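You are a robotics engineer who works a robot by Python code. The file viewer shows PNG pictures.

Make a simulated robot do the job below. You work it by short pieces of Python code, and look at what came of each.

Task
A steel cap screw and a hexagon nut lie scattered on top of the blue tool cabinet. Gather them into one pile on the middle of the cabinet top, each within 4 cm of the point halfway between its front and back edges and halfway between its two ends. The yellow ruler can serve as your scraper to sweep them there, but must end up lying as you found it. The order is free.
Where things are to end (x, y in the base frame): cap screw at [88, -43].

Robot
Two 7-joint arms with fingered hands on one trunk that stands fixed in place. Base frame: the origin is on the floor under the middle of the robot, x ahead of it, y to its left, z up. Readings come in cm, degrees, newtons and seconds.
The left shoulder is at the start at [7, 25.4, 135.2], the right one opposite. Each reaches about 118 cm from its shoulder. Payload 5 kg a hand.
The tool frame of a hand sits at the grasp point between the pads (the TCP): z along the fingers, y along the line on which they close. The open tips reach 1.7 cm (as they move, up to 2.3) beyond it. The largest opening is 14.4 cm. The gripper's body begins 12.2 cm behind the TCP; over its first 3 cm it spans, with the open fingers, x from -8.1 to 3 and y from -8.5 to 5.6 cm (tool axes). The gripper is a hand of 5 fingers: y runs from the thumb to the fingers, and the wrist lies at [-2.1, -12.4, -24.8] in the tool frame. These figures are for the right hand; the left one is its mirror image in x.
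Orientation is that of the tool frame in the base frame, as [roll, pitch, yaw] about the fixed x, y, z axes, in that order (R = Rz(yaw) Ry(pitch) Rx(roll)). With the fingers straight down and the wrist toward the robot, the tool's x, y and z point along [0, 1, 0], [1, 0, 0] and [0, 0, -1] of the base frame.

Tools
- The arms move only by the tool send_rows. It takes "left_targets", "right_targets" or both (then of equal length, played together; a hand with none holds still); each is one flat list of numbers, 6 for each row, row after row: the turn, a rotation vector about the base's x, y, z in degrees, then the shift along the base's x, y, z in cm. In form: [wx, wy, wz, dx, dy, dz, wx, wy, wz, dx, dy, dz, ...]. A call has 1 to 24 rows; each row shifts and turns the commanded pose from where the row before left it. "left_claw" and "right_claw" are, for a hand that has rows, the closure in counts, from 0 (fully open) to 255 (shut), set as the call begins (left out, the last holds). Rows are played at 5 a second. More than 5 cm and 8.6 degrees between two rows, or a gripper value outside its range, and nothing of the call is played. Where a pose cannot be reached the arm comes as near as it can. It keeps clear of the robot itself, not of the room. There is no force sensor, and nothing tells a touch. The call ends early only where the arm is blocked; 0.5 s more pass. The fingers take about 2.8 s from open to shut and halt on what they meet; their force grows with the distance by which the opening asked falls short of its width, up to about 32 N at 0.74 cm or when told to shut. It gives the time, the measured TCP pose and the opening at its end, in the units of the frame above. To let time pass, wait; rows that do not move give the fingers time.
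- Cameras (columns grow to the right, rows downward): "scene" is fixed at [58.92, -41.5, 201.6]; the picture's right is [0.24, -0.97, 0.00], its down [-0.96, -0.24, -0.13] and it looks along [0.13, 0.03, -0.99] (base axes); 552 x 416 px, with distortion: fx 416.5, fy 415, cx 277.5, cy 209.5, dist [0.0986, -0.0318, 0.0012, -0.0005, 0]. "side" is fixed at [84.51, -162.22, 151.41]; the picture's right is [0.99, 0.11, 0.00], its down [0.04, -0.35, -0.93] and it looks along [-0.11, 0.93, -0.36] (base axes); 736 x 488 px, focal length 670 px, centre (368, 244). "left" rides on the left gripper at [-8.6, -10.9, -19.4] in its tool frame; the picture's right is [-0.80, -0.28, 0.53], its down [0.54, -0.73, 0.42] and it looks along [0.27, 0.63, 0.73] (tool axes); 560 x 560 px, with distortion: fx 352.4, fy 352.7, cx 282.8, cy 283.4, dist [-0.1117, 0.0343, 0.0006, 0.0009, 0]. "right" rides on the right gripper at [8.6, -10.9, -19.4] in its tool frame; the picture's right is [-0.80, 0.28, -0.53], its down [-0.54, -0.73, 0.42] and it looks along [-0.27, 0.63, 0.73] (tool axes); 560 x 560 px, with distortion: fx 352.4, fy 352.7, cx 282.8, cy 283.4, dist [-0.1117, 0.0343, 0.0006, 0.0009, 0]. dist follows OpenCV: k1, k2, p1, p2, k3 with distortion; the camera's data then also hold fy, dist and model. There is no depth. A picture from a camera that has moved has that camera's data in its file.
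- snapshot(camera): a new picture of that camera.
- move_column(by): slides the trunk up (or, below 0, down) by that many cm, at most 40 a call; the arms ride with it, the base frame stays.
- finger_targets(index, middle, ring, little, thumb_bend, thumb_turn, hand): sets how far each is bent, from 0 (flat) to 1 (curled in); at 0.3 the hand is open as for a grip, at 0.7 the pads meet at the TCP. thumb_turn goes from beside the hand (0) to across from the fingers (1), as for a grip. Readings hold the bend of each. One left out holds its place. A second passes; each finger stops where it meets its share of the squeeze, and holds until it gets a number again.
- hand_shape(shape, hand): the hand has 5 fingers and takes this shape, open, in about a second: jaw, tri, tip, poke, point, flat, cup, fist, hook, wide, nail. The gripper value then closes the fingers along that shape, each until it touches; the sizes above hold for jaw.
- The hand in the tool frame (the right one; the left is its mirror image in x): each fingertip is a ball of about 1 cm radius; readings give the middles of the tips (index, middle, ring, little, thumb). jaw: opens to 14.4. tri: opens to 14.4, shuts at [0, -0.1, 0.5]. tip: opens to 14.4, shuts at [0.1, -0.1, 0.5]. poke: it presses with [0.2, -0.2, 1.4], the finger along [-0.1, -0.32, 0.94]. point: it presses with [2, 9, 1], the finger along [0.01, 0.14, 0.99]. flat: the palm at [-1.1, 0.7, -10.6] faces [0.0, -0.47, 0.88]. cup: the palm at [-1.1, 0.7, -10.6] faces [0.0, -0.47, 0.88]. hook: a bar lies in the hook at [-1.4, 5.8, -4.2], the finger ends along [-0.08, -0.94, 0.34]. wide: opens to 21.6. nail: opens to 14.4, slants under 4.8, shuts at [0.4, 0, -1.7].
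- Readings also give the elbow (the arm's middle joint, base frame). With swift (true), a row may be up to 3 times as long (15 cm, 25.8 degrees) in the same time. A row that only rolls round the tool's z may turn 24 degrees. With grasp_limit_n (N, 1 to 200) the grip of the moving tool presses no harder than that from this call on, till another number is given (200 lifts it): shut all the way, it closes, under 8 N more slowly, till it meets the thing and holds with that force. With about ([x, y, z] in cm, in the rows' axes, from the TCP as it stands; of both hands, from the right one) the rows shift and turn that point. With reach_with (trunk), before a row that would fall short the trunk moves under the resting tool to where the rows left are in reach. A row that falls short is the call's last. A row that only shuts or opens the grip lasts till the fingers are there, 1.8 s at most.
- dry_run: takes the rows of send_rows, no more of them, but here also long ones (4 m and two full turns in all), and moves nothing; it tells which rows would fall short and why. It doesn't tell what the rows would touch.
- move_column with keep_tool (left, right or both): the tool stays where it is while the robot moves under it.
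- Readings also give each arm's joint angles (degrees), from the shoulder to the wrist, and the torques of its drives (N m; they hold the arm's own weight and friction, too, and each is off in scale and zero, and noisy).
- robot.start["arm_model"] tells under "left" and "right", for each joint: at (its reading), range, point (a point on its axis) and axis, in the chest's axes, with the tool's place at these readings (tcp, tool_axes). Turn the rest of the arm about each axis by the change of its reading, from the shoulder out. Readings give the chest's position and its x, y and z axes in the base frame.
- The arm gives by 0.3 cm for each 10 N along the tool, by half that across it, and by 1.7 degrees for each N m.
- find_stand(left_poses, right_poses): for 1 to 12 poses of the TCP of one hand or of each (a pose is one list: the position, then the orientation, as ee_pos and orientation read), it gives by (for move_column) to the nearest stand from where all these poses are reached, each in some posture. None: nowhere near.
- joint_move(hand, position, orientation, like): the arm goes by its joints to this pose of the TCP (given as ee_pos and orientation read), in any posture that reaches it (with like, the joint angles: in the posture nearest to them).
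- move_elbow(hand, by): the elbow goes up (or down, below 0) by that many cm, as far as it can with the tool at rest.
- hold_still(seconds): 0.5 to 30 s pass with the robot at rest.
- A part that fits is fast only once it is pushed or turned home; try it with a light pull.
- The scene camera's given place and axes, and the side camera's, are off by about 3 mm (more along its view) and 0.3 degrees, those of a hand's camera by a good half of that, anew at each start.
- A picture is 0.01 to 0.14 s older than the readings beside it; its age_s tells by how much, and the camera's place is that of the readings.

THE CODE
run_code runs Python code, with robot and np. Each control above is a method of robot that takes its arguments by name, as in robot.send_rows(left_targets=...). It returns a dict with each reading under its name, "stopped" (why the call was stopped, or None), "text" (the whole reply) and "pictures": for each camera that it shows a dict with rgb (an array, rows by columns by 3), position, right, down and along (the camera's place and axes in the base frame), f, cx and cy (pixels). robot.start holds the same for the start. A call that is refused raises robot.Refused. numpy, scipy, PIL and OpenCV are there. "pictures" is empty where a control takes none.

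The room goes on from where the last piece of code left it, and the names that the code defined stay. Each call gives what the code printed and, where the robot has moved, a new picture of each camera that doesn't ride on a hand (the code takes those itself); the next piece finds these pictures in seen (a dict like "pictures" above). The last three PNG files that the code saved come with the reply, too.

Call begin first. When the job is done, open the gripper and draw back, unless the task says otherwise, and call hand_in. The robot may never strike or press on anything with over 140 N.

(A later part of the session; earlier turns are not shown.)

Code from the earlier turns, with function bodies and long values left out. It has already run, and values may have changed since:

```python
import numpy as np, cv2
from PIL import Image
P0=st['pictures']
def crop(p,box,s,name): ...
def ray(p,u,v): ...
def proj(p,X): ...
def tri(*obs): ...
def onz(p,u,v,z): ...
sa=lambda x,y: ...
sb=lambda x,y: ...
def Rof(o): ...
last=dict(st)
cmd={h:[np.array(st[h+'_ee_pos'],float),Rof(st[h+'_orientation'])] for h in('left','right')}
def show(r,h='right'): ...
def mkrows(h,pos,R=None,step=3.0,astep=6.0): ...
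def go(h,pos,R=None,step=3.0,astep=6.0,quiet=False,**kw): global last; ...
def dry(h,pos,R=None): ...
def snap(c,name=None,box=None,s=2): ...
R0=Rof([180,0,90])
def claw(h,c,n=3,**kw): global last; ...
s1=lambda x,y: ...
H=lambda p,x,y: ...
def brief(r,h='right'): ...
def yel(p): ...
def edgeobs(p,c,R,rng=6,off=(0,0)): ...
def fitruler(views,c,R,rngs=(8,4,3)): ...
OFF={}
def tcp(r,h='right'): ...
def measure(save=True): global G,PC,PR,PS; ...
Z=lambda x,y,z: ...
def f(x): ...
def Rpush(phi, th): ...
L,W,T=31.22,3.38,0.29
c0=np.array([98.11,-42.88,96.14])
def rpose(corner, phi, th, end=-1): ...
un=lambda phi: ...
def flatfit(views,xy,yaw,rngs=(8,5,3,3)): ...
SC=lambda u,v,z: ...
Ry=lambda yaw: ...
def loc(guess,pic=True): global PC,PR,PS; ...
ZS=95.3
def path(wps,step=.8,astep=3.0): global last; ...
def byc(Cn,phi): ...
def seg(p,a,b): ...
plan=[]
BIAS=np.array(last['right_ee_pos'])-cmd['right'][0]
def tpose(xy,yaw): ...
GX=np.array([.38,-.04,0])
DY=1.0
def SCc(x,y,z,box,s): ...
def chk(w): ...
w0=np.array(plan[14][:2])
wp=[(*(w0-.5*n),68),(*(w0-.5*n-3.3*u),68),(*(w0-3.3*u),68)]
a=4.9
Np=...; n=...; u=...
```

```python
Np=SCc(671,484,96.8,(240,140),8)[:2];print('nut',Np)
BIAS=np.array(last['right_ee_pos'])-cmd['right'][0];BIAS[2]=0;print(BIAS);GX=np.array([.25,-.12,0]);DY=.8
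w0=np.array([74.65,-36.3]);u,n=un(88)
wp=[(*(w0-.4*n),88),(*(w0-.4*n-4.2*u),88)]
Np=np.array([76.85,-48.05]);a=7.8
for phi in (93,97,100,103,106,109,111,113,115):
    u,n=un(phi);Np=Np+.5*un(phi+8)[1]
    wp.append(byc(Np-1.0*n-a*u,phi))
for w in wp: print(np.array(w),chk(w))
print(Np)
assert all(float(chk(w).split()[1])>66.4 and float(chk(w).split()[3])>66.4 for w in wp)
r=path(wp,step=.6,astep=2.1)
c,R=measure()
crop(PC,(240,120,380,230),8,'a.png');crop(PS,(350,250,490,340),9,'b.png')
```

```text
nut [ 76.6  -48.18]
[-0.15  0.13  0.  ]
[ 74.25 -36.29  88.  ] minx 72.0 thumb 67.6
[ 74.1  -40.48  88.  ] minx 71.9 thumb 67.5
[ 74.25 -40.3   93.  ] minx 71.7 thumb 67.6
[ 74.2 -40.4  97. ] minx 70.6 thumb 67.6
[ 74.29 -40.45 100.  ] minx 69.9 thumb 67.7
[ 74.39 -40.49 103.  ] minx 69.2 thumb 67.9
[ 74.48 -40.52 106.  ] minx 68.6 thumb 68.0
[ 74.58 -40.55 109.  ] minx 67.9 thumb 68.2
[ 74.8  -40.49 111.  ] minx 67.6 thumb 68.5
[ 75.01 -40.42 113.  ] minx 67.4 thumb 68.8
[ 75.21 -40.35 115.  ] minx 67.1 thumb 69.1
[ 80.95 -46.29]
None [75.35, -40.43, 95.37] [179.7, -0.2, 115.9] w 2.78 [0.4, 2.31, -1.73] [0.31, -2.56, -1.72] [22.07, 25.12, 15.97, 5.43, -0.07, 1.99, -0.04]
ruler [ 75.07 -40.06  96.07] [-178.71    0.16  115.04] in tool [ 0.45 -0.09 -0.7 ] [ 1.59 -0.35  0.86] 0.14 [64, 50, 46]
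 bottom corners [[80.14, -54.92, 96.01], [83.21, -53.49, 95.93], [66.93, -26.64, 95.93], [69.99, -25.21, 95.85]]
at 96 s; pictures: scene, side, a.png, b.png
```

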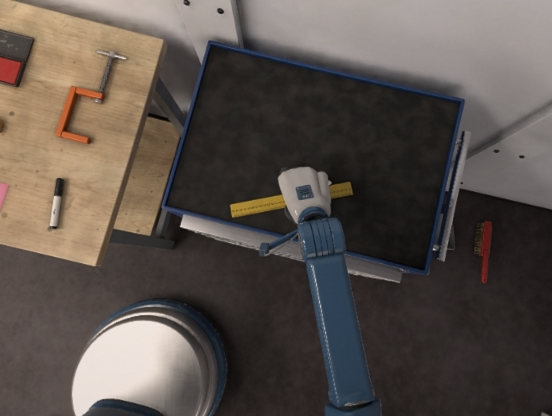

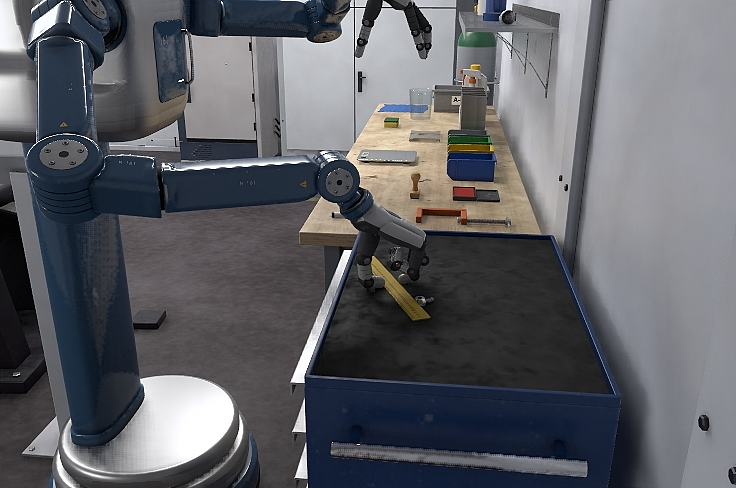

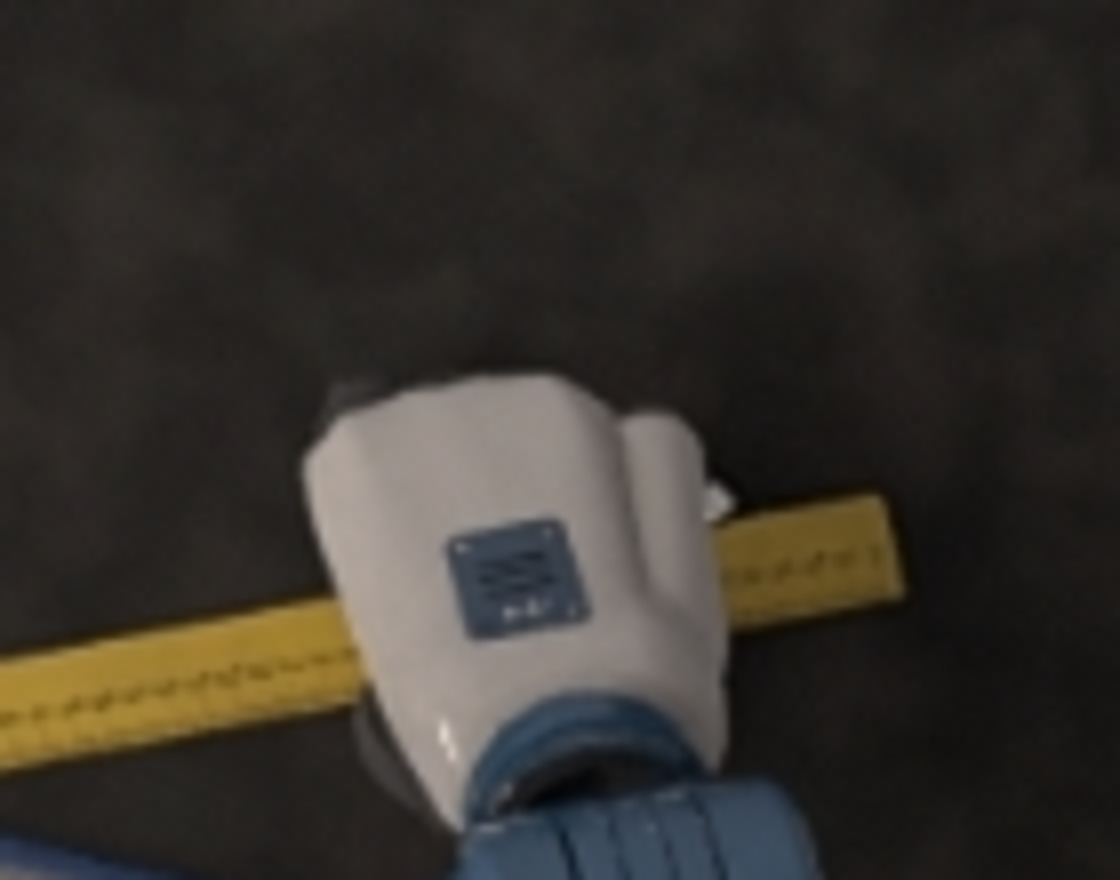

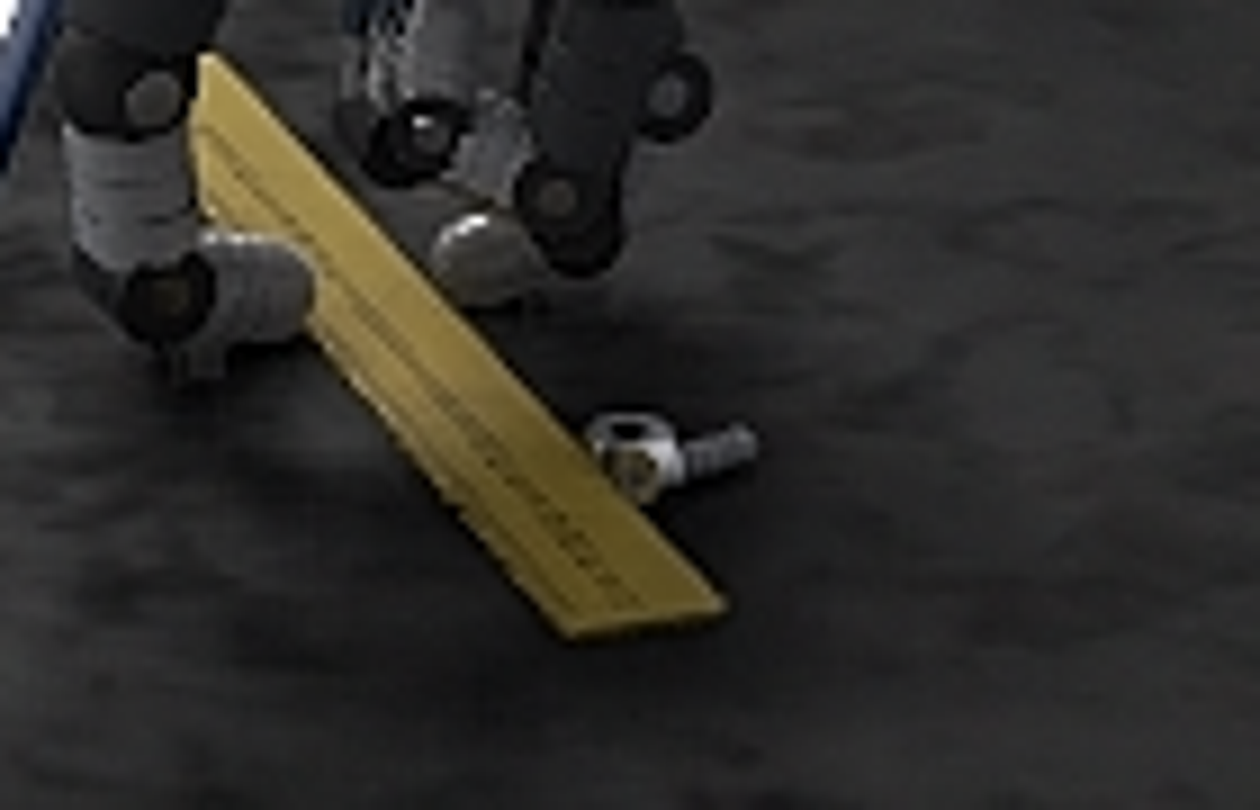

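```python
def SDc(x,y,z,box,s): return onz(PS,box[0]+x/s-.5-OFF['side'][0],box[1]+y/s-.5-OFF['side'][1],z)
print('nut',SDc(630,430,96.8,(350,250),9),'head',SDc(650,465,96.65,(350,250),9),'tip',SDc(745,442,96.4,(350,250),9))
BIAS=np.array(last['right_ee_pos'])-cmd['right'][0];BIAS[2]=0;print(BIAS);GX=np.array([.42,-.1,0]);DY=.9
u,n=un(115);Np=np.array([75.07,-40.06])+(W/2+1)*n-7.8*u;a=7.8;wp=[]
for phi in (117,119,121,123,124.5,126,127,128):
    u,n=un(phi);Np=Np+.5*un(phi+3)[1]
    wp.append(byc(Np-1.0*n-a*u,phi))
for w in wp: print(np.array(w),chk(w))
print(Np)
assert all(float(chk(w).split()[1])>66.3 and float(chk(w).split()[3])>66.4 for w in wp)
r=path(wp,step=.6,astep=2.1)
c,R=measure()
crop(PC,(240,120,380,230),8,'a.png');crop(PS,(370,240,510,330),9,'b.png')
```

```text
nut [ 80.92 -46.93  96.8 ] head [ 81.4  -48.27  96.65] tip [ 83.33 -46.4   96.4 ]
[-0.23  0.22  0.  ]
[ 75.29 -40.   117.  ] minx 66.7 thumb 69.2
[ 75.52 -39.95 119.  ] minx 66.5 thumb 69.5
[ 75.75 -39.89 121.  ] minx 66.3 thumb 69.9
[ 75.97 -39.82 123.  ] minx 66.1 thumb 70.2
[ 76.24 -39.69 124.5 ] minx 66.0 thumb 70.5
[ 76.5  -39.55 126.  ] minx 66.0 thumb 70.9
[ 76.8  -39.35 127.  ] minx 66.1 thumb 71.2
[ 77.1  -39.14 128.  ] minx 66.2 thumb 71.6
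[ 84.03 -43.64]
Traceback (most recent call last):
  File "code24", line 11, in <module>
    assert all(float(chk(w).split()[1])>66.3 and float(chk(w).split()[3])>66.4 for w in wp)
           ~~~^^^^^^^^^^^^^^^^^^^^^^^^^^^^^^^^^^^^^^^^^^^^^^^^^^^^^^^^^^^^^^^^^^^^^^^^^^^^^
AssertionError
at 96 s; pictures: none, as the robot has not moved
```

```python
u,n=un(115);Np=np.array([75.07,-40.06])+(W/2+1)*n-7.8*u;a=7.8;wp=[];phi=115
for i in range(8):
    Np=Np+.5*un(phi+4)[1]
    for ph in np.arange(phi+2.5,phi-.1,-.1):
        u,n=un(ph);w=byc(Np-1.0*n-a*u,ph)
        if float(chk(w).split()[1])>=66.7:break
    phi=ph;wp.append(w)
for w in wp: print(np.array(w),chk(w))
print(Np)
r=path(wp,step=.6,astep=2.6)
c,R=measure()
crop(PC,(240,120,380,230),8,'a.png');crop(PS,(370,240,510,330),9,'b.png')
```

```text
[ 75.29 -40.02 117.1 ] minx 66.7 thumb 69.2
[ 75.59 -39.9  118.4 ] minx 66.7 thumb 69.6
[ 75.88 -39.78 119.8 ] minx 66.7 thumb 69.9
[ 76.17 -39.65 121.1 ] minx 66.7 thumb 70.3
[ 76.46 -39.51 122.4 ] minx 66.7 thumb 70.7
[ 76.74 -39.37 123.8 ] minx 66.7 thumb 71.0
[ 77.02 -39.21 125.1 ] minx 66.7 thumb 71.4
[ 77.29 -39.06 126.5 ] minx 66.7 thumb 71.7
[ 84.1  -43.74]
None [77.72, -39.4, 95.37] [-179.8, -0.1, 127.2] w 2.79 [0.4, 2.31, -1.73] [0.23, -2.68, -1.8] [23.64, 22.04, 15.57, 5.81, 0.47, 2.1, -0.12]
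ruler [ 77.17 -39.26  96.09] [-178.26    0.11  128.25] in tool [ 0.44 -0.35 -0.72] [ 1.54 -0.22 -1.04] 0.16 [65, 47, 46]
 bottom corners [[85.51, -52.57, 96.02], [88.16, -50.48, 95.92], [66.18, -28.05, 95.97], [68.83, -25.96, 95.86]]
at 98 s; pictures: scene, side, a.png, b.png
```

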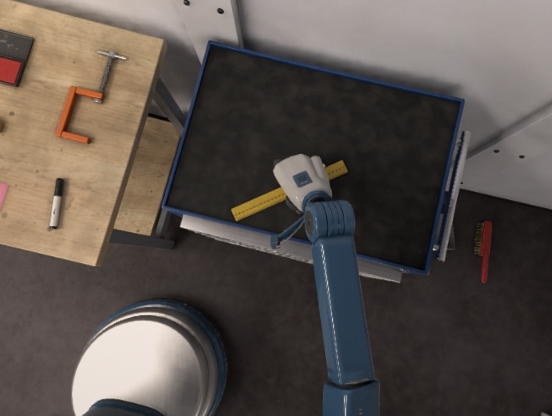

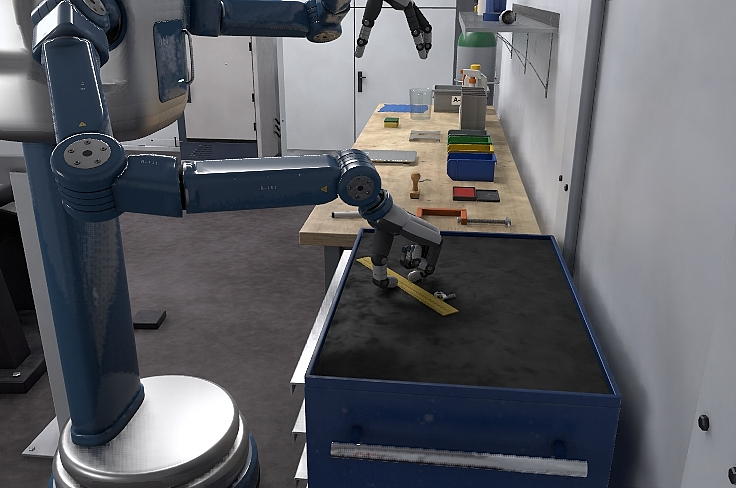

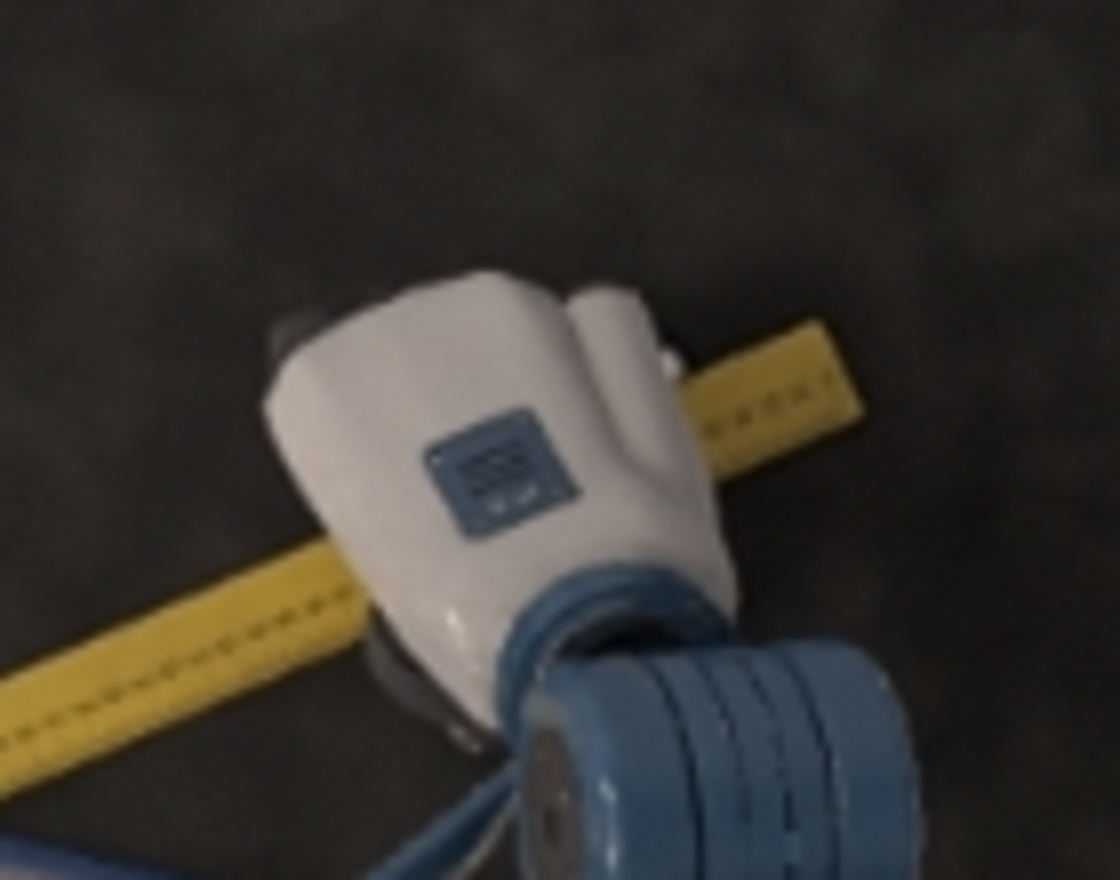

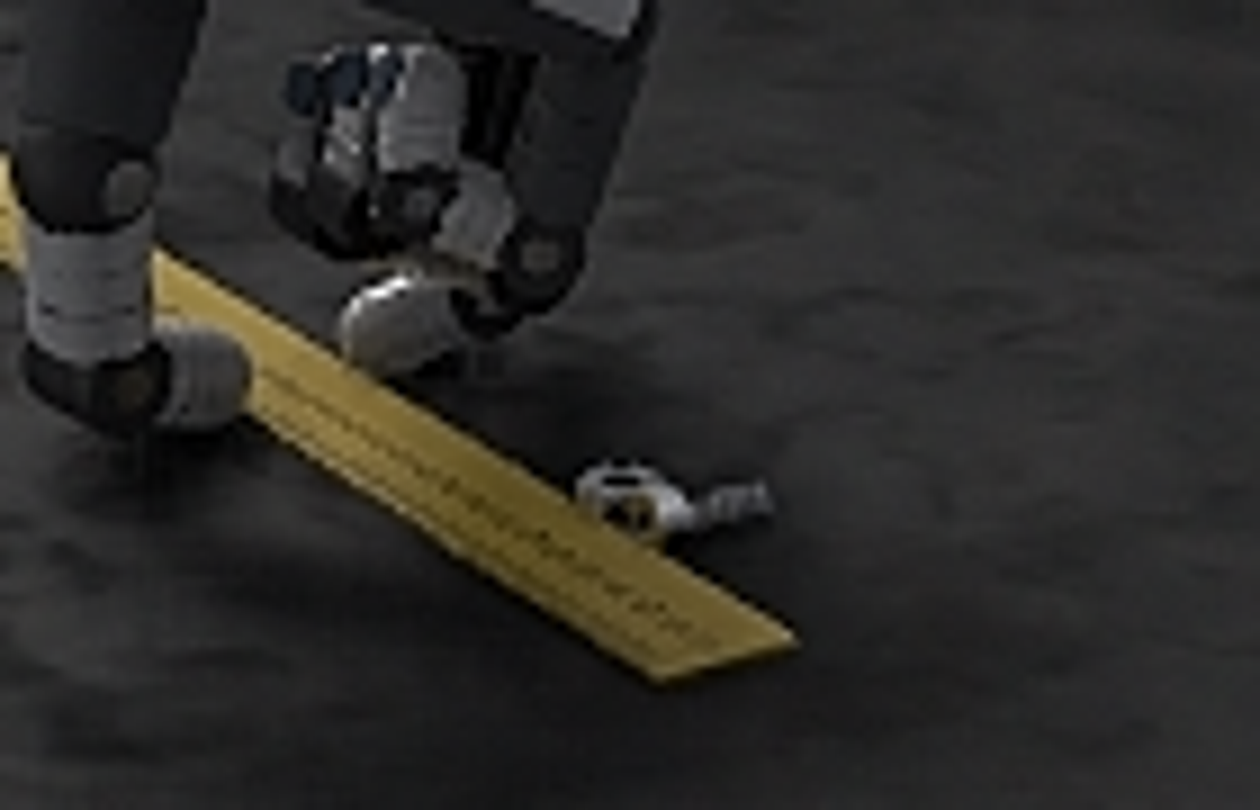

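```python
nut=SDc(626,477,96.8,(370,240),9);hd=SDc(650,515,96.65,(370,240),9);tp=SDc(762,498,96.4,(370,240),9);print(nut,hd,tp)
cl=(nut[:2]+(hd[:2]*.65+tp[:2]*.35))/2;d=np.array([88,-42.9])-cl;print(cl,d,np.linalg.norm(d),np.degrees(np.arctan2(d[1],d[0])))
w=np.array([*(cmd['right'][0][:2])]);p=cmd['right'][0]+[d[0],d[1],0]
assert np.linalg.norm(d)<5
r=go('right',p,step=.4,quiet=True);brief(r)
c,R=measure()
crop(PS,(380,240,520,330),9,'b.png')
```

```text
[ 84.56 -44.37  96.8 ] [ 85.09 -45.89  96.65] [ 87.46 -44.24  96.4 ]
[ 85.24 -44.84] [2.76 1.94] 3.373166636394781 35.13083556144256
None [80.43, -37.5, 95.44] [-179.8, -0.2, 127.2] w 2.71 [0.3, 2.33, -1.65] [0.23, -2.68, -1.8] [23.86, 19.72, 14.06, 6.03, 0.5, 1.76, -0.05]
ruler [ 80.12 -37.31  96.12] [-177.98    0.13  127.65] in tool [ 0.34 -0.13 -0.68] [ 1.82 -0.34 -0.44] 0.12 [64, 51, 46]
 bottom corners [[88.32, -50.71, 96.07], [90.99, -48.64, 95.95], [69.25, -25.99, 96.0], [71.92, -23.92, 95.88]]
at 100 s; pictures: scene, side, b.png
```

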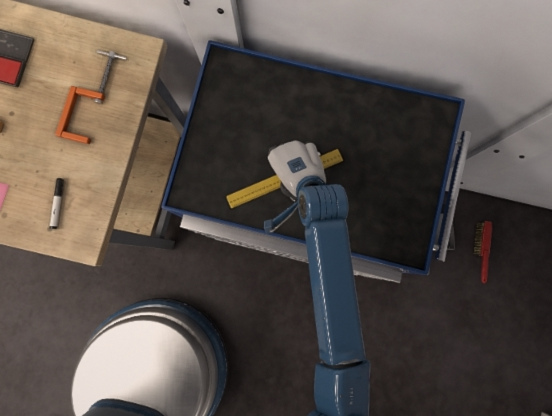

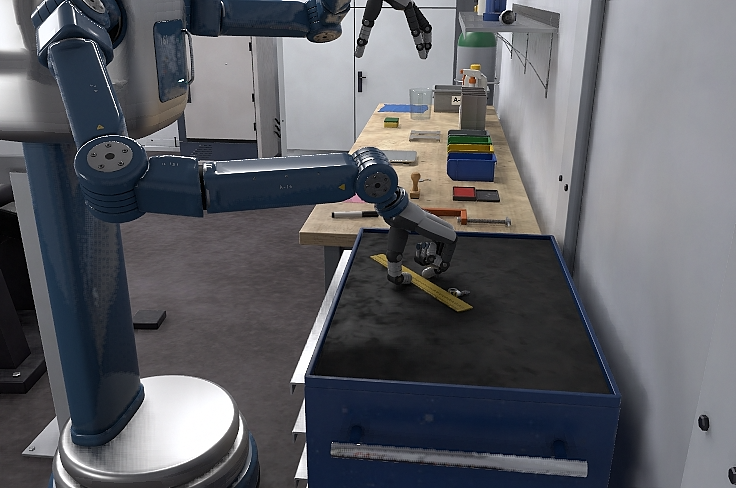

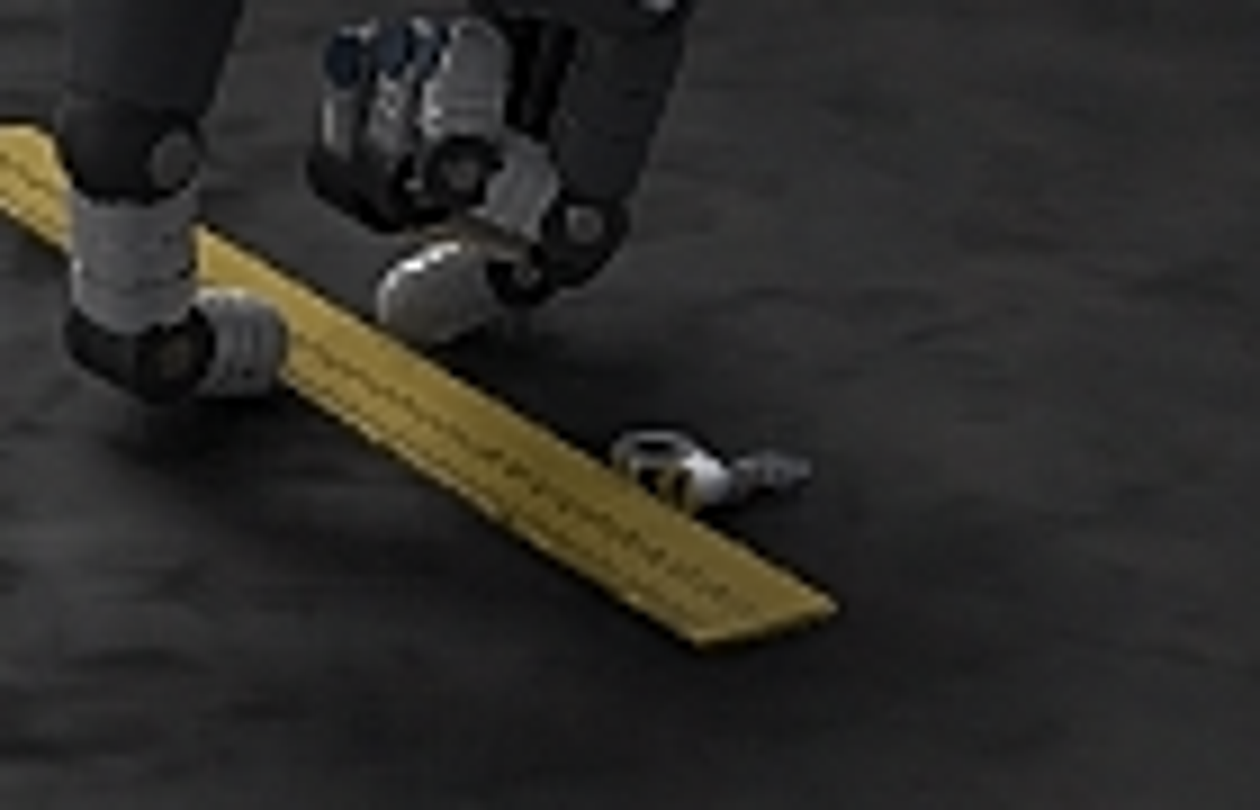

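```python
nut=SDc(655,447,96.8,(380,240),9);hd=SDc(690,484,96.65,(380,240),9);tp=SDc(800,468,96.4,(380,240),9);print(nut,hd,tp)
PILE=[(nut[:2],1.1),(hd[:2],.9),(tp[:2],.6)]
def clear(w,g=0):
    u,n=un(w[2]);cc=np.array(w[:2]);dp=1e9
    for p,rad in PILE:
        q=np.array([(p-cc)@u,(p-cc)@n]);dp=min(dp,np.linalg.norm(np.maximum(abs(q)-[L/2,W/2],0))-rad,seg(p,cc+g*u-5.5*n,cc+g*u+5.5*n)-1.2-rad)
    P=np.array([(cc+a*L/2*u+b*W/2*n) for a in(-1,1) for b in(-1,1)]+[cc+g*u+b*6.8*n for b in(-1,1)])
    return dp,min(P[:,0].min()-65.8,110-P[:,0].max(),-9.8-P[:,1].max(),P[:,1].min()+75.5)
route=[(80.1,-37.3,127.5),(79.2,-38.0,127),(77.5,-36.5,100),(78,-32,70),(82,-29,40),(92,-26,40),(97,-26,55),(99,-27.3,75),(98.6,-29,90),(98.11,-35.5,90.25)]
for a,b in zip(route,route[1:]):
    v=np.array([clear(np.array(a)*(1-t)+np.array(b)*t) for t in np.linspace(0,1,21)]);print(b,v.min(0),v[-1])
BIAS=np.array(last['right_ee_pos'])-cmd['right'][0];BIAS[2]=0;GX=np.array([.34,-.12,0]);DY=-.3
r=path(route[1:2],step=.4);r=path(route[2:5],step=1.0)
c,R=measure()
crop(PC,(240,120,380,230),8,'a.png');crop(PS,(380,240,520,330),9,'b.png')
```

```text
[ 87.09 -42.54  96.8 ] [ 87.83 -44.03  96.65] [ 90.21 -42.4   96.4 ]
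(79.2, -38.0, 127) [-0.55  2.66] [0.68 2.66]
(77.5, -36.5, 100) [0.68 2.66] [5.6 5. ]
(78, -32, 70) [5.6 5. ] [7.21 5.27]
(82, -29, 40) [6.95 3.16] [7.16 3.16]
(92, -26, 40) [6.72 3.16] [6.72 4.87]
(97, -26, 55) [2.15 2.44] [2.15 2.44]
(99, -27.3, 75) [1.23 1.93] [2.55 1.98]
(98.6, -29, 90) [2.55 1.98] [6.1  3.59]
(98.11, -35.5, 90.25) [5.48 3.59] [5.48 5.09]
None [79.42, -38.02, 95.41] [179.8, -0.2, 126.6] w 2.67 [0.24, 2.45, -1.57] [0.24, -2.44, -1.82] [23.78, 22.24, 14.48, 5.72, 0.51, 1.3, -0.08]
None [80.02, -30.86, 95.45] [179.9, -0.3, 54.7] w 2.66 [0.37, 2.3, -1.62] [0.35, -2.61, -1.67] [24.48, 11.5, 11.19, 7.44, -2.23, 0.89, 0.09]
None [81.71, -29.28, 95.4] [-179.9, -0.4, 39.9] w 2.71 [0.37, 2.3, -1.62] [0.23, -2.67, -1.64] [27.13, 7.12, 9.39, 7.93, -1.91, 0.7, 0.09]
ruler [ 81.85 -29.    96.11] [-178.66   -0.52   41.32] in tool [ 0.29 -0.13 -0.71] [ 1.25  0.1  -1.42] 0.21 [69, 41, 44]
 bottom corners [[69.01, -38.04, 95.87], [71.24, -40.58, 95.79], [92.45, -17.43, 96.15], [94.68, -19.96, 96.07]]
at 109 s; pictures: scene, side, a.png, b.png
```

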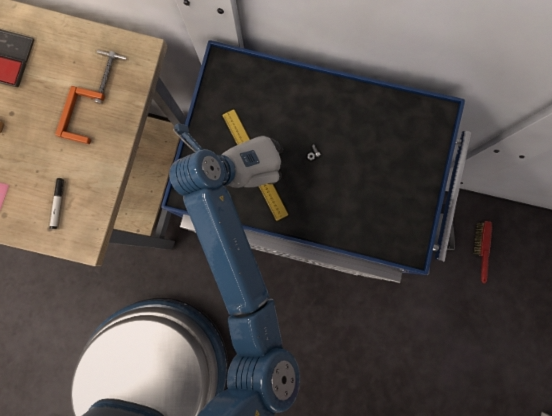

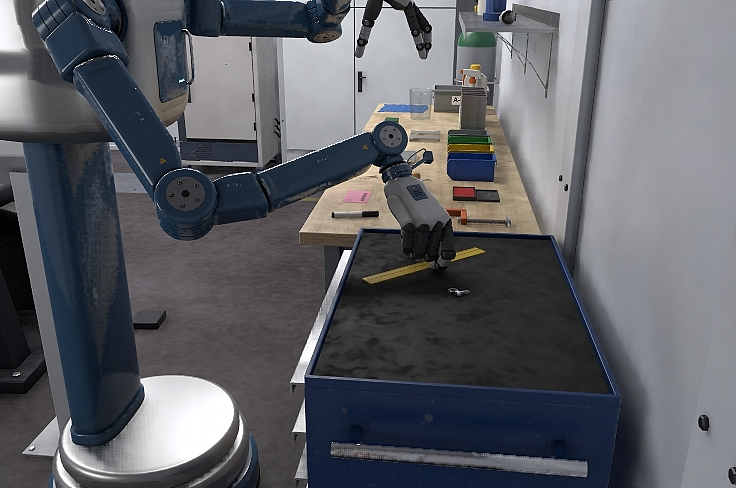

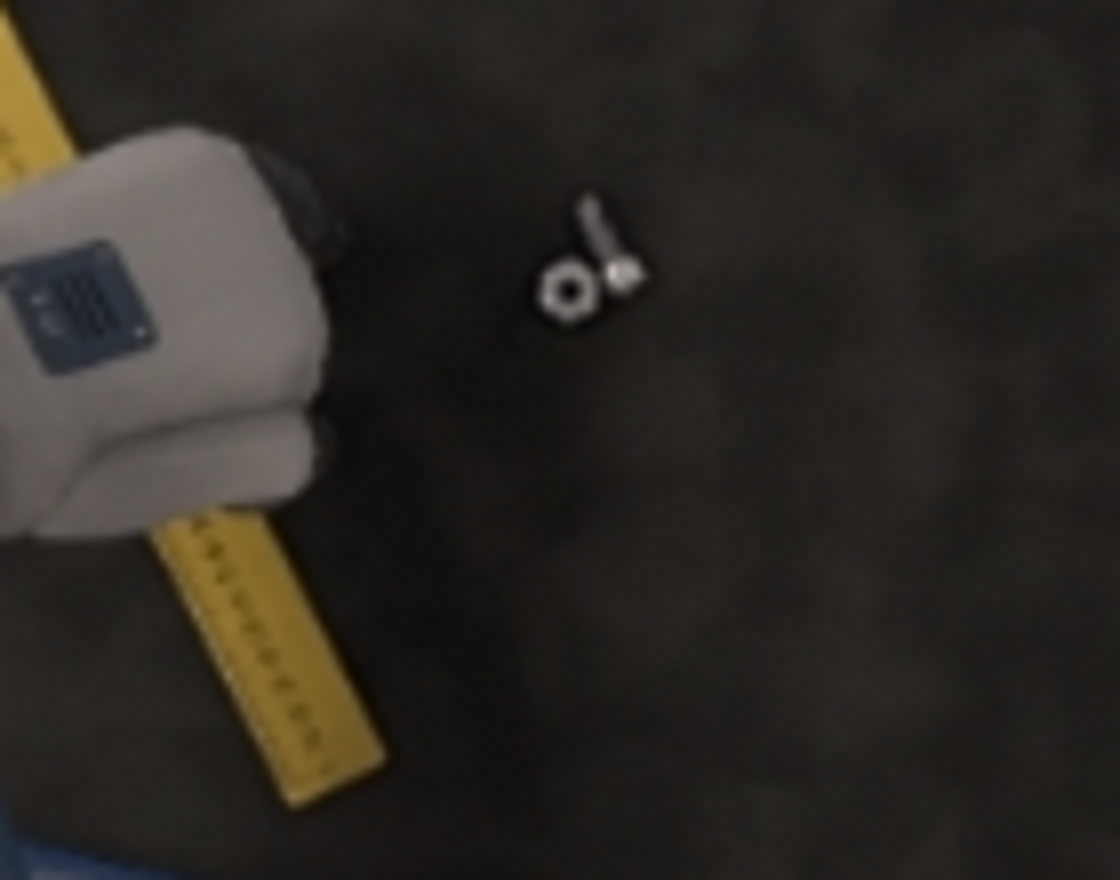

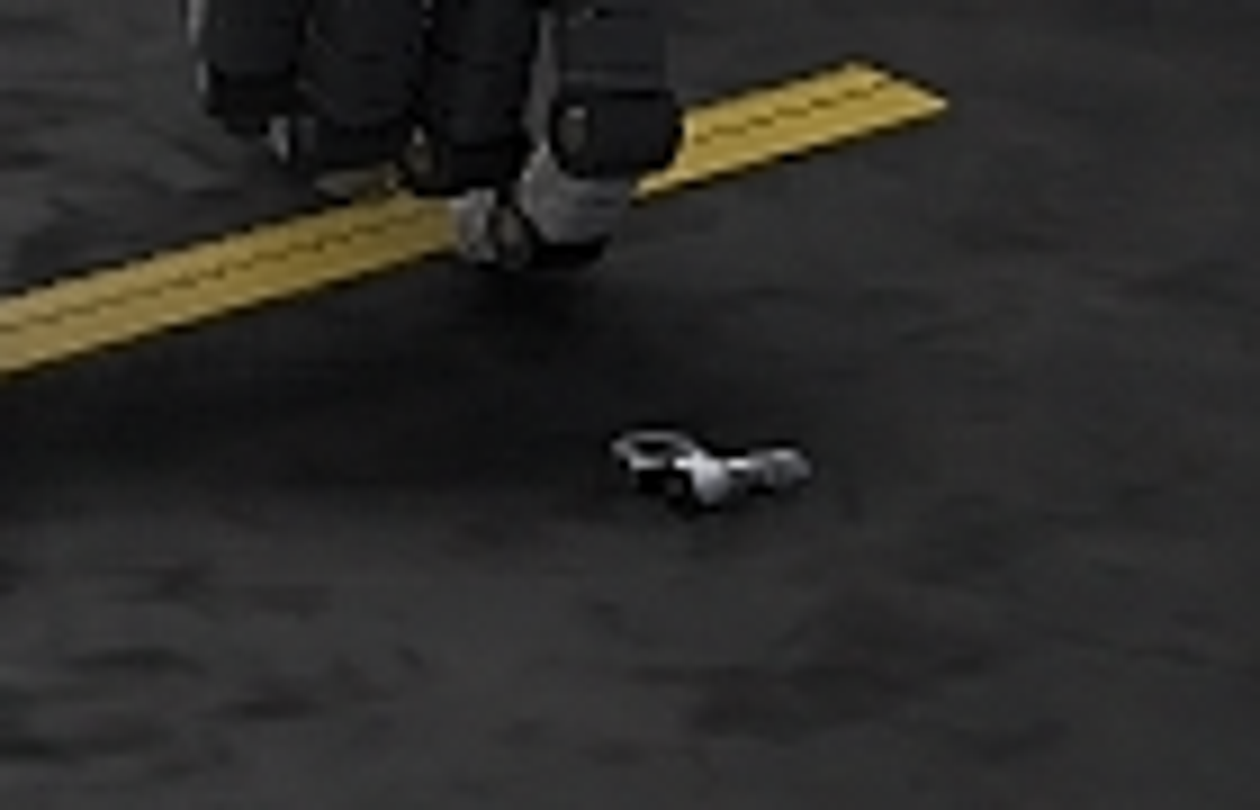

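```python
print(SCc(569,290,96.8,(240,120),8),SCc(623,273,96.65,(240,120),8),SCc(588,198,96.4,(240,120),8))
route=[(81.85,-29,41),(91,-26,41)]
for phi,xs in((47,(95,96)),(54,(96.5,99)),(60,(97.5,101)),(66,(98.5,101)),(73,(99,101)),(81,(99,100))):
    best=max(((min(clear((x,y,phi))),x,y) for x in np.arange(xs[0],xs[1]+.01,.25) for y in np.arange(-31,-23,.25)))
    route.append((best[1],best[2],phi))
route+=[(98.5,-31,90),(98.11,-35.5,90.25)]
for a,b in zip(route,route[1:]):
    v=np.array([clear(np.array(a)*(1-t)+np.array(b)*t) for t in np.linspace(0,1,21)]);print(np.array(b),v.min(0))
    assert v.min()>1.3
DY=0
r=path(route[1:3],step=1.0);c,R=measure()
r=path(route[3:],step=.8);c,R=measure()
crop(PR,(0,0,560,560),2,'a.png')
```

```text
[ 87.06 -42.35  96.8 ] [ 88.07 -43.91  96.65] [ 90.29 -42.24  96.4 ]
[ 91 -26  41] [7.13 3.16]
[ 95.  -25.5  47. ] [3.62 3.12]
[ 96.75 -26.    54.  ] [2.32 2.58]
[ 98.75 -26.25  60.  ] [1.7  1.98]
[100. -27.  66.] [1.94 1.98]
[ 99.75 -31.    73.  ] [1.73 2.11]
[ 99. -30.  81.] [3.5  3.75]
[ 98.5 -31.   90. ] [4.45 4.28]
[ 98.11 -35.5   90.25] [5.48 4.7 ]
None [94.8, -25.82, 95.49] [-179.9, 0.0, 46.8] w 2.71 [0.37, 2.3, -1.62] [0.32, -2.6, -1.73] [32.03, 2.77, 8.29, 9.54, -2.01, 1.18, 0.01]
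ruler [ 94.96 -25.47  96.17] [-179.99    0.05   46.63] in tool [ 0.37 -0.13 -0.68] [-0.09 -0.05  0.17] 0.12 [70, 47, 45]
 bottom corners [[83.01, -35.65, 96.03], [85.47, -37.97, 96.03], [104.45, -12.96, 96.01], [106.91, -15.28, 96.01]]
None [98.53, -34.21, 95.38] [179.7, -0.1, 90.1] w 2.65 [0.37, 2.3, -1.62] [0.28, -2.6, -1.8] [30.72, 11.55, 9.55, 8.12, -0.87, 1.5, -0.12]
None [98.55, -35.81, 95.44] [179.7, -0.2, 90.1] w 2.65 [0.37, 2.3, -1.62] [0.36, -2.58, -1.72] [31.97, 11.41, 10.76, 8.62, -0.87, 1.73, 0.01]
ruler [ 98.36 -35.17  96.  ] [-178.8     0.11   90.58] in tool [ 0.64 -0.18 -0.56] [ 1.5  -0.31 -0.48] 0.09 [70, 47, 47]
 bottom corners [[96.83, -50.8, 95.93], [100.21, -50.76, 95.85], [96.51, -19.58, 95.87], [99.89, -19.54, 95.79]]
at 118 s; pictures: scene, side, a.png
```

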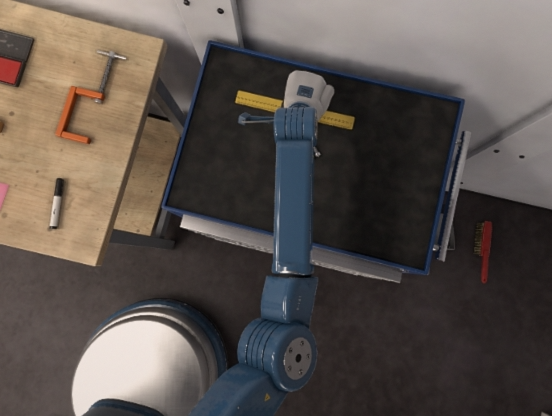

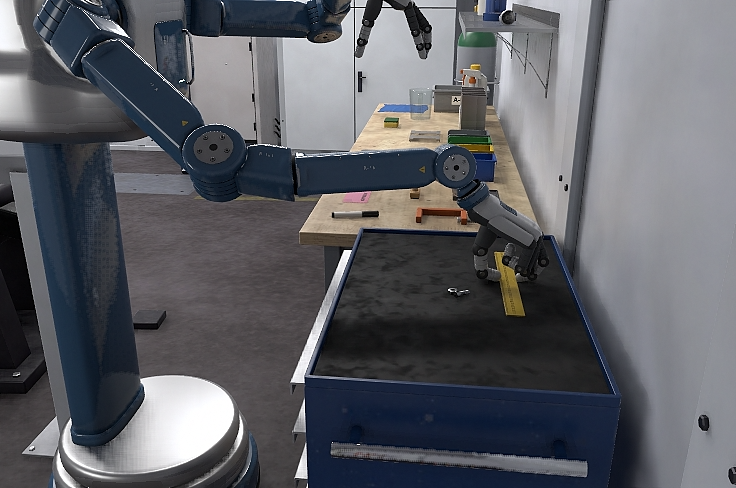

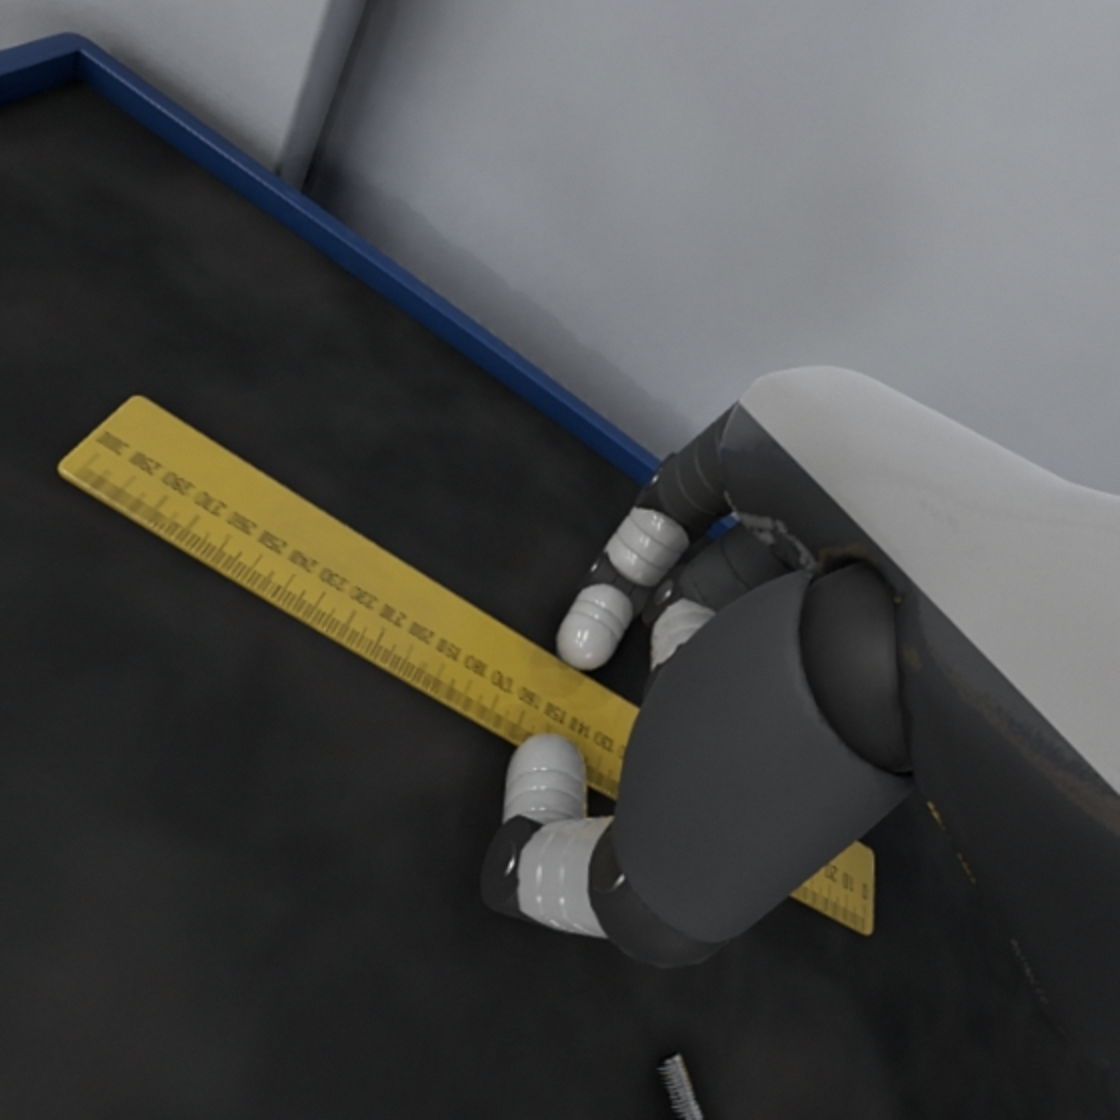

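```python
r=claw('right',168,6);brief(r)
p=cmd['right'][0].copy()
r=go('right',p+[0,0,1.2],step=.5,quiet=True)
r=go('right',p+[-.1,5,1.2],step=1.2,quiet=True,right_claw=171);brief(r)
RX=loc(np.array([98.36,-35.2,90.5]))
r=go('right',[p[0]-.1,p[1]+5,95.0],step=.35,quiet=True);brief(r)
r=claw('right',255,9,grasp_limit_n=6);brief(r)
r=go('right',[p[0]-.1,p[1]+5,95.3],quiet=True);brief(r)
RX=loc(RX)
d=c0[:2]-RX[:2];print(d)
if r['right_grip_width']>2.3:
    r=go('right',cmd['right'][0]+[d[0],d[1],0],step=.6,quiet=True);brief(r)
    RX=loc(np.array([*c0[:2],RX[2]]))
crop(PR,(0,0,560,560),2,'a.png')
```

```text
None [98.3, -35.85, 95.61] [-179.8, -0.1, 90.1] w 4.94 [0.18, 3.4, -1.5] [0.11, -3.82, -1.63] [30.67, 8.27, 8.98, 7.17, -0.52, 2.2, -0.04]
None [98.18, -30.93, 96.48] [179.9, 0.0, 89.9] w 4.53 [0.15, 3.39, -1.61] [0.18, -3.53, -1.82] [34.51, 7.8, 10.32, 9.43, -0.59, 2.0, -0.12]
ruler [ 98.17 -35.39  90.49] 0.13 [63, 51, 46] in tool [-4.46 -0.    0.33] dyaw 0.6
None [98.35, -30.77, 95.36] [179.6, -0.1, 90.0] w 4.57 [0.16, 3.33, -1.69] [0.22, -3.61, -1.8] [31.14, 6.52, 8.81, 7.87, -0.72, 1.34, 0.11]
None [98.37, -30.72, 95.33] [179.7, -0.1, 89.8] w 2.95 [0.38, 2.47, -1.68] [0.34, -2.47, -1.76] [29.63, 7.28, 8.1, 8.11, -0.32, 0.92, -0.14]
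None [98.29, -30.67, 95.33] [179.8, 0.0, 89.8] w 2.86 [0.38, 2.47, -1.68] [0.34, -2.47, -1.76] [31.38, 9.7, 9.95, 8.38, -0.82, 1.53, -0.02]
ruler [ 98.25 -35.51  90.88] 0.13 [66, 50, 47] in tool [-4.84 -0.02 -0.82] dyaw 1.1
[-0.14 -7.37]
None [98.11, -38.23, 95.32] [179.8, 0.0, 89.9] w 2.84 [0.38, 2.47, -1.68] [0.34, -2.47, -1.76] [31.2, 12.73, 9.76, 8.13, -0.62, 1.53, 0.08]
ruler [ 98.16 -42.93  91.07] 0.19 [63, 55, 48] in tool [-4.7   0.06 -0.82] dyaw 1.2
at 130 s; pictures: scene, side, a.png
```

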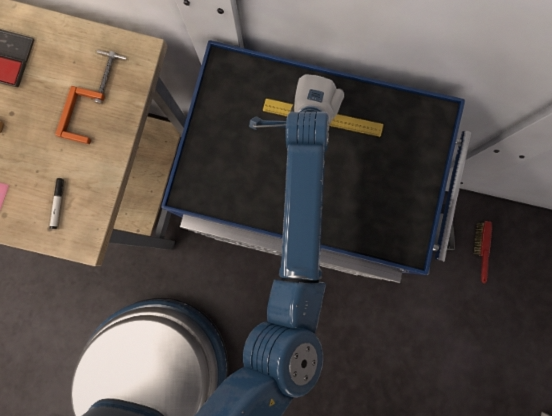

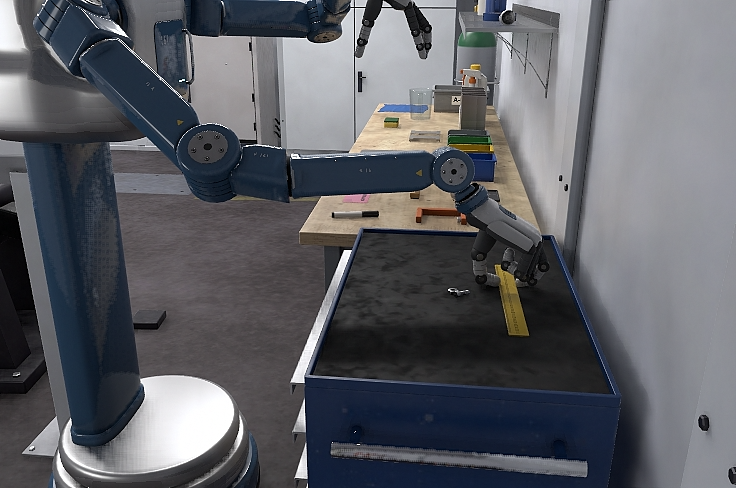

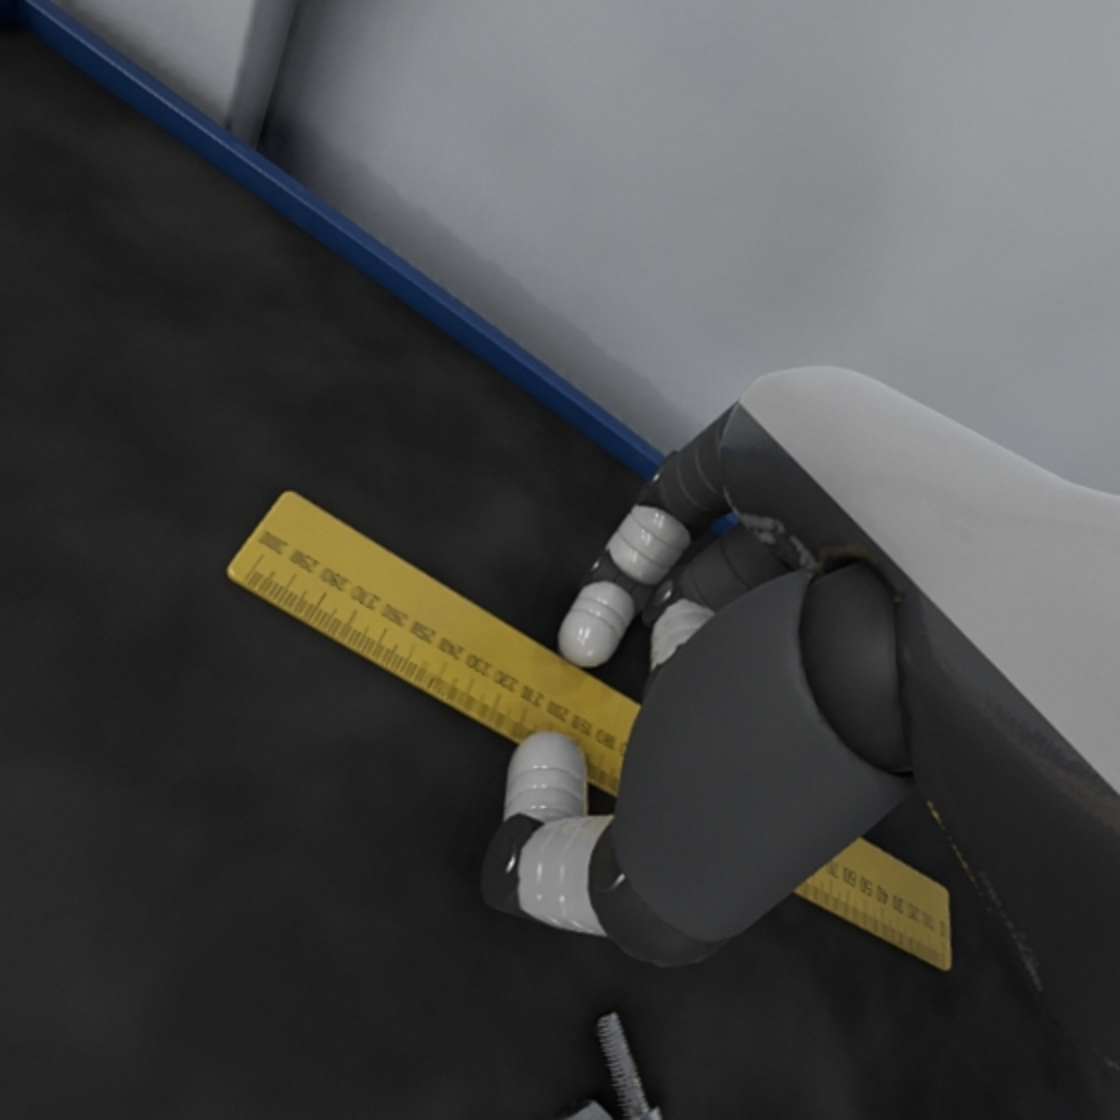

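```python
r=claw('right',168,6);brief(r)
p=cmd['right'][0].copy()
r=go('right',p+[0,0,3],step=.6,quiet=True);r=go('right',p+[0,0,14],step=2,quiet=True);brief(r)
r=go('right',[80,-54,112],R0,step=2.5,quiet=True);r=claw('right',168,2);pf=snap('right','c.png')
r=go('right',[50,-68,120],R0,step=3,quiet=True,right_claw=0,grasp_limit_n=200)
r=robot.hand_shape(shape='jaw',hand='right');last=robot.hold_still(seconds=3);show(last)
PS=snap('side');PC=snap('scene')
print('ruler now',flatfit([(pf,(0,0),1),(PS,OFF['side'],.6),(PC,OFF['scene'],.4)],c0[:2],90.5,(5,3,3)),'as found',c0,90.25)
mid=np.array([88,-42.9,96.3]);ang=np.linspace(0,2*np.pi,60)
ims=[]
for P in (P0['scene'],PC):
    im=cv2.resize(P['rgb'][30:300,150:490],None,fx=2.2,fy=2.2,interpolation=cv2.INTER_CUBIC)
    uv=(proj(P,mid+4*np.c_[np.cos(ang),np.sin(ang),0*ang])+OFF['scene']-[150,30]+.5)*2.2
    cv2.polylines(im,[np.round(uv).astype(np.int32)],True,(0,255,0),1);ims.append(im)
Image.fromarray(np.hstack(ims)).save('a.png')
crop(PC,(280,120,350,190),14,'b.png')
```

```text
None [98.22, -38.28, 95.6] [179.4, -0.2, 90.0] w 5.02 [0.12, 3.64, -1.38] [0.05, -3.59, -1.72] [29.75, 10.38, 8.3, 6.85, -0.34, 1.28, -0.08]
None [98.12, -38.3, 109.21] [179.9, -0.2, 90.0] w 4.95 [0.18, 3.44, -1.47] [0.24, -3.61, -1.76] [33.71, 11.01, 12.54, 9.29, -0.5, 2.02, 0.1]
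stopped None t 146.5 right [49.89, -68.05, 119.95] [179.8, -0.2, 90.0] w 14.09 bend [0.31, 0.3, 0.3, 0.31, 0.31, 0.97]
  tips [[0.89, 8.21, 0.35], [-1.61, 8.16, 0.47], [-3.94, 8.21, 0.1], [-6.17, 7.93, -2.6], [0.01, -8.25, 0.37]] 
  q [30.3, 119.9, -54.5, 116.1, 104.6, -24.4, 2.4] tau [8.11, 37.93, 15.32, -6.44, -0.05, 2.19, -0.02] elbow [-1.75, -67.55, 164.78]
ruler now (array([ 98.06, -42.9 ,  90.6 ]), 0.13, [73, 58, 70]) as found [ 98.11 -42.88  96.14] 90.25
at 146 s; pictures: scene, side, c.png, a.png, b.png
```

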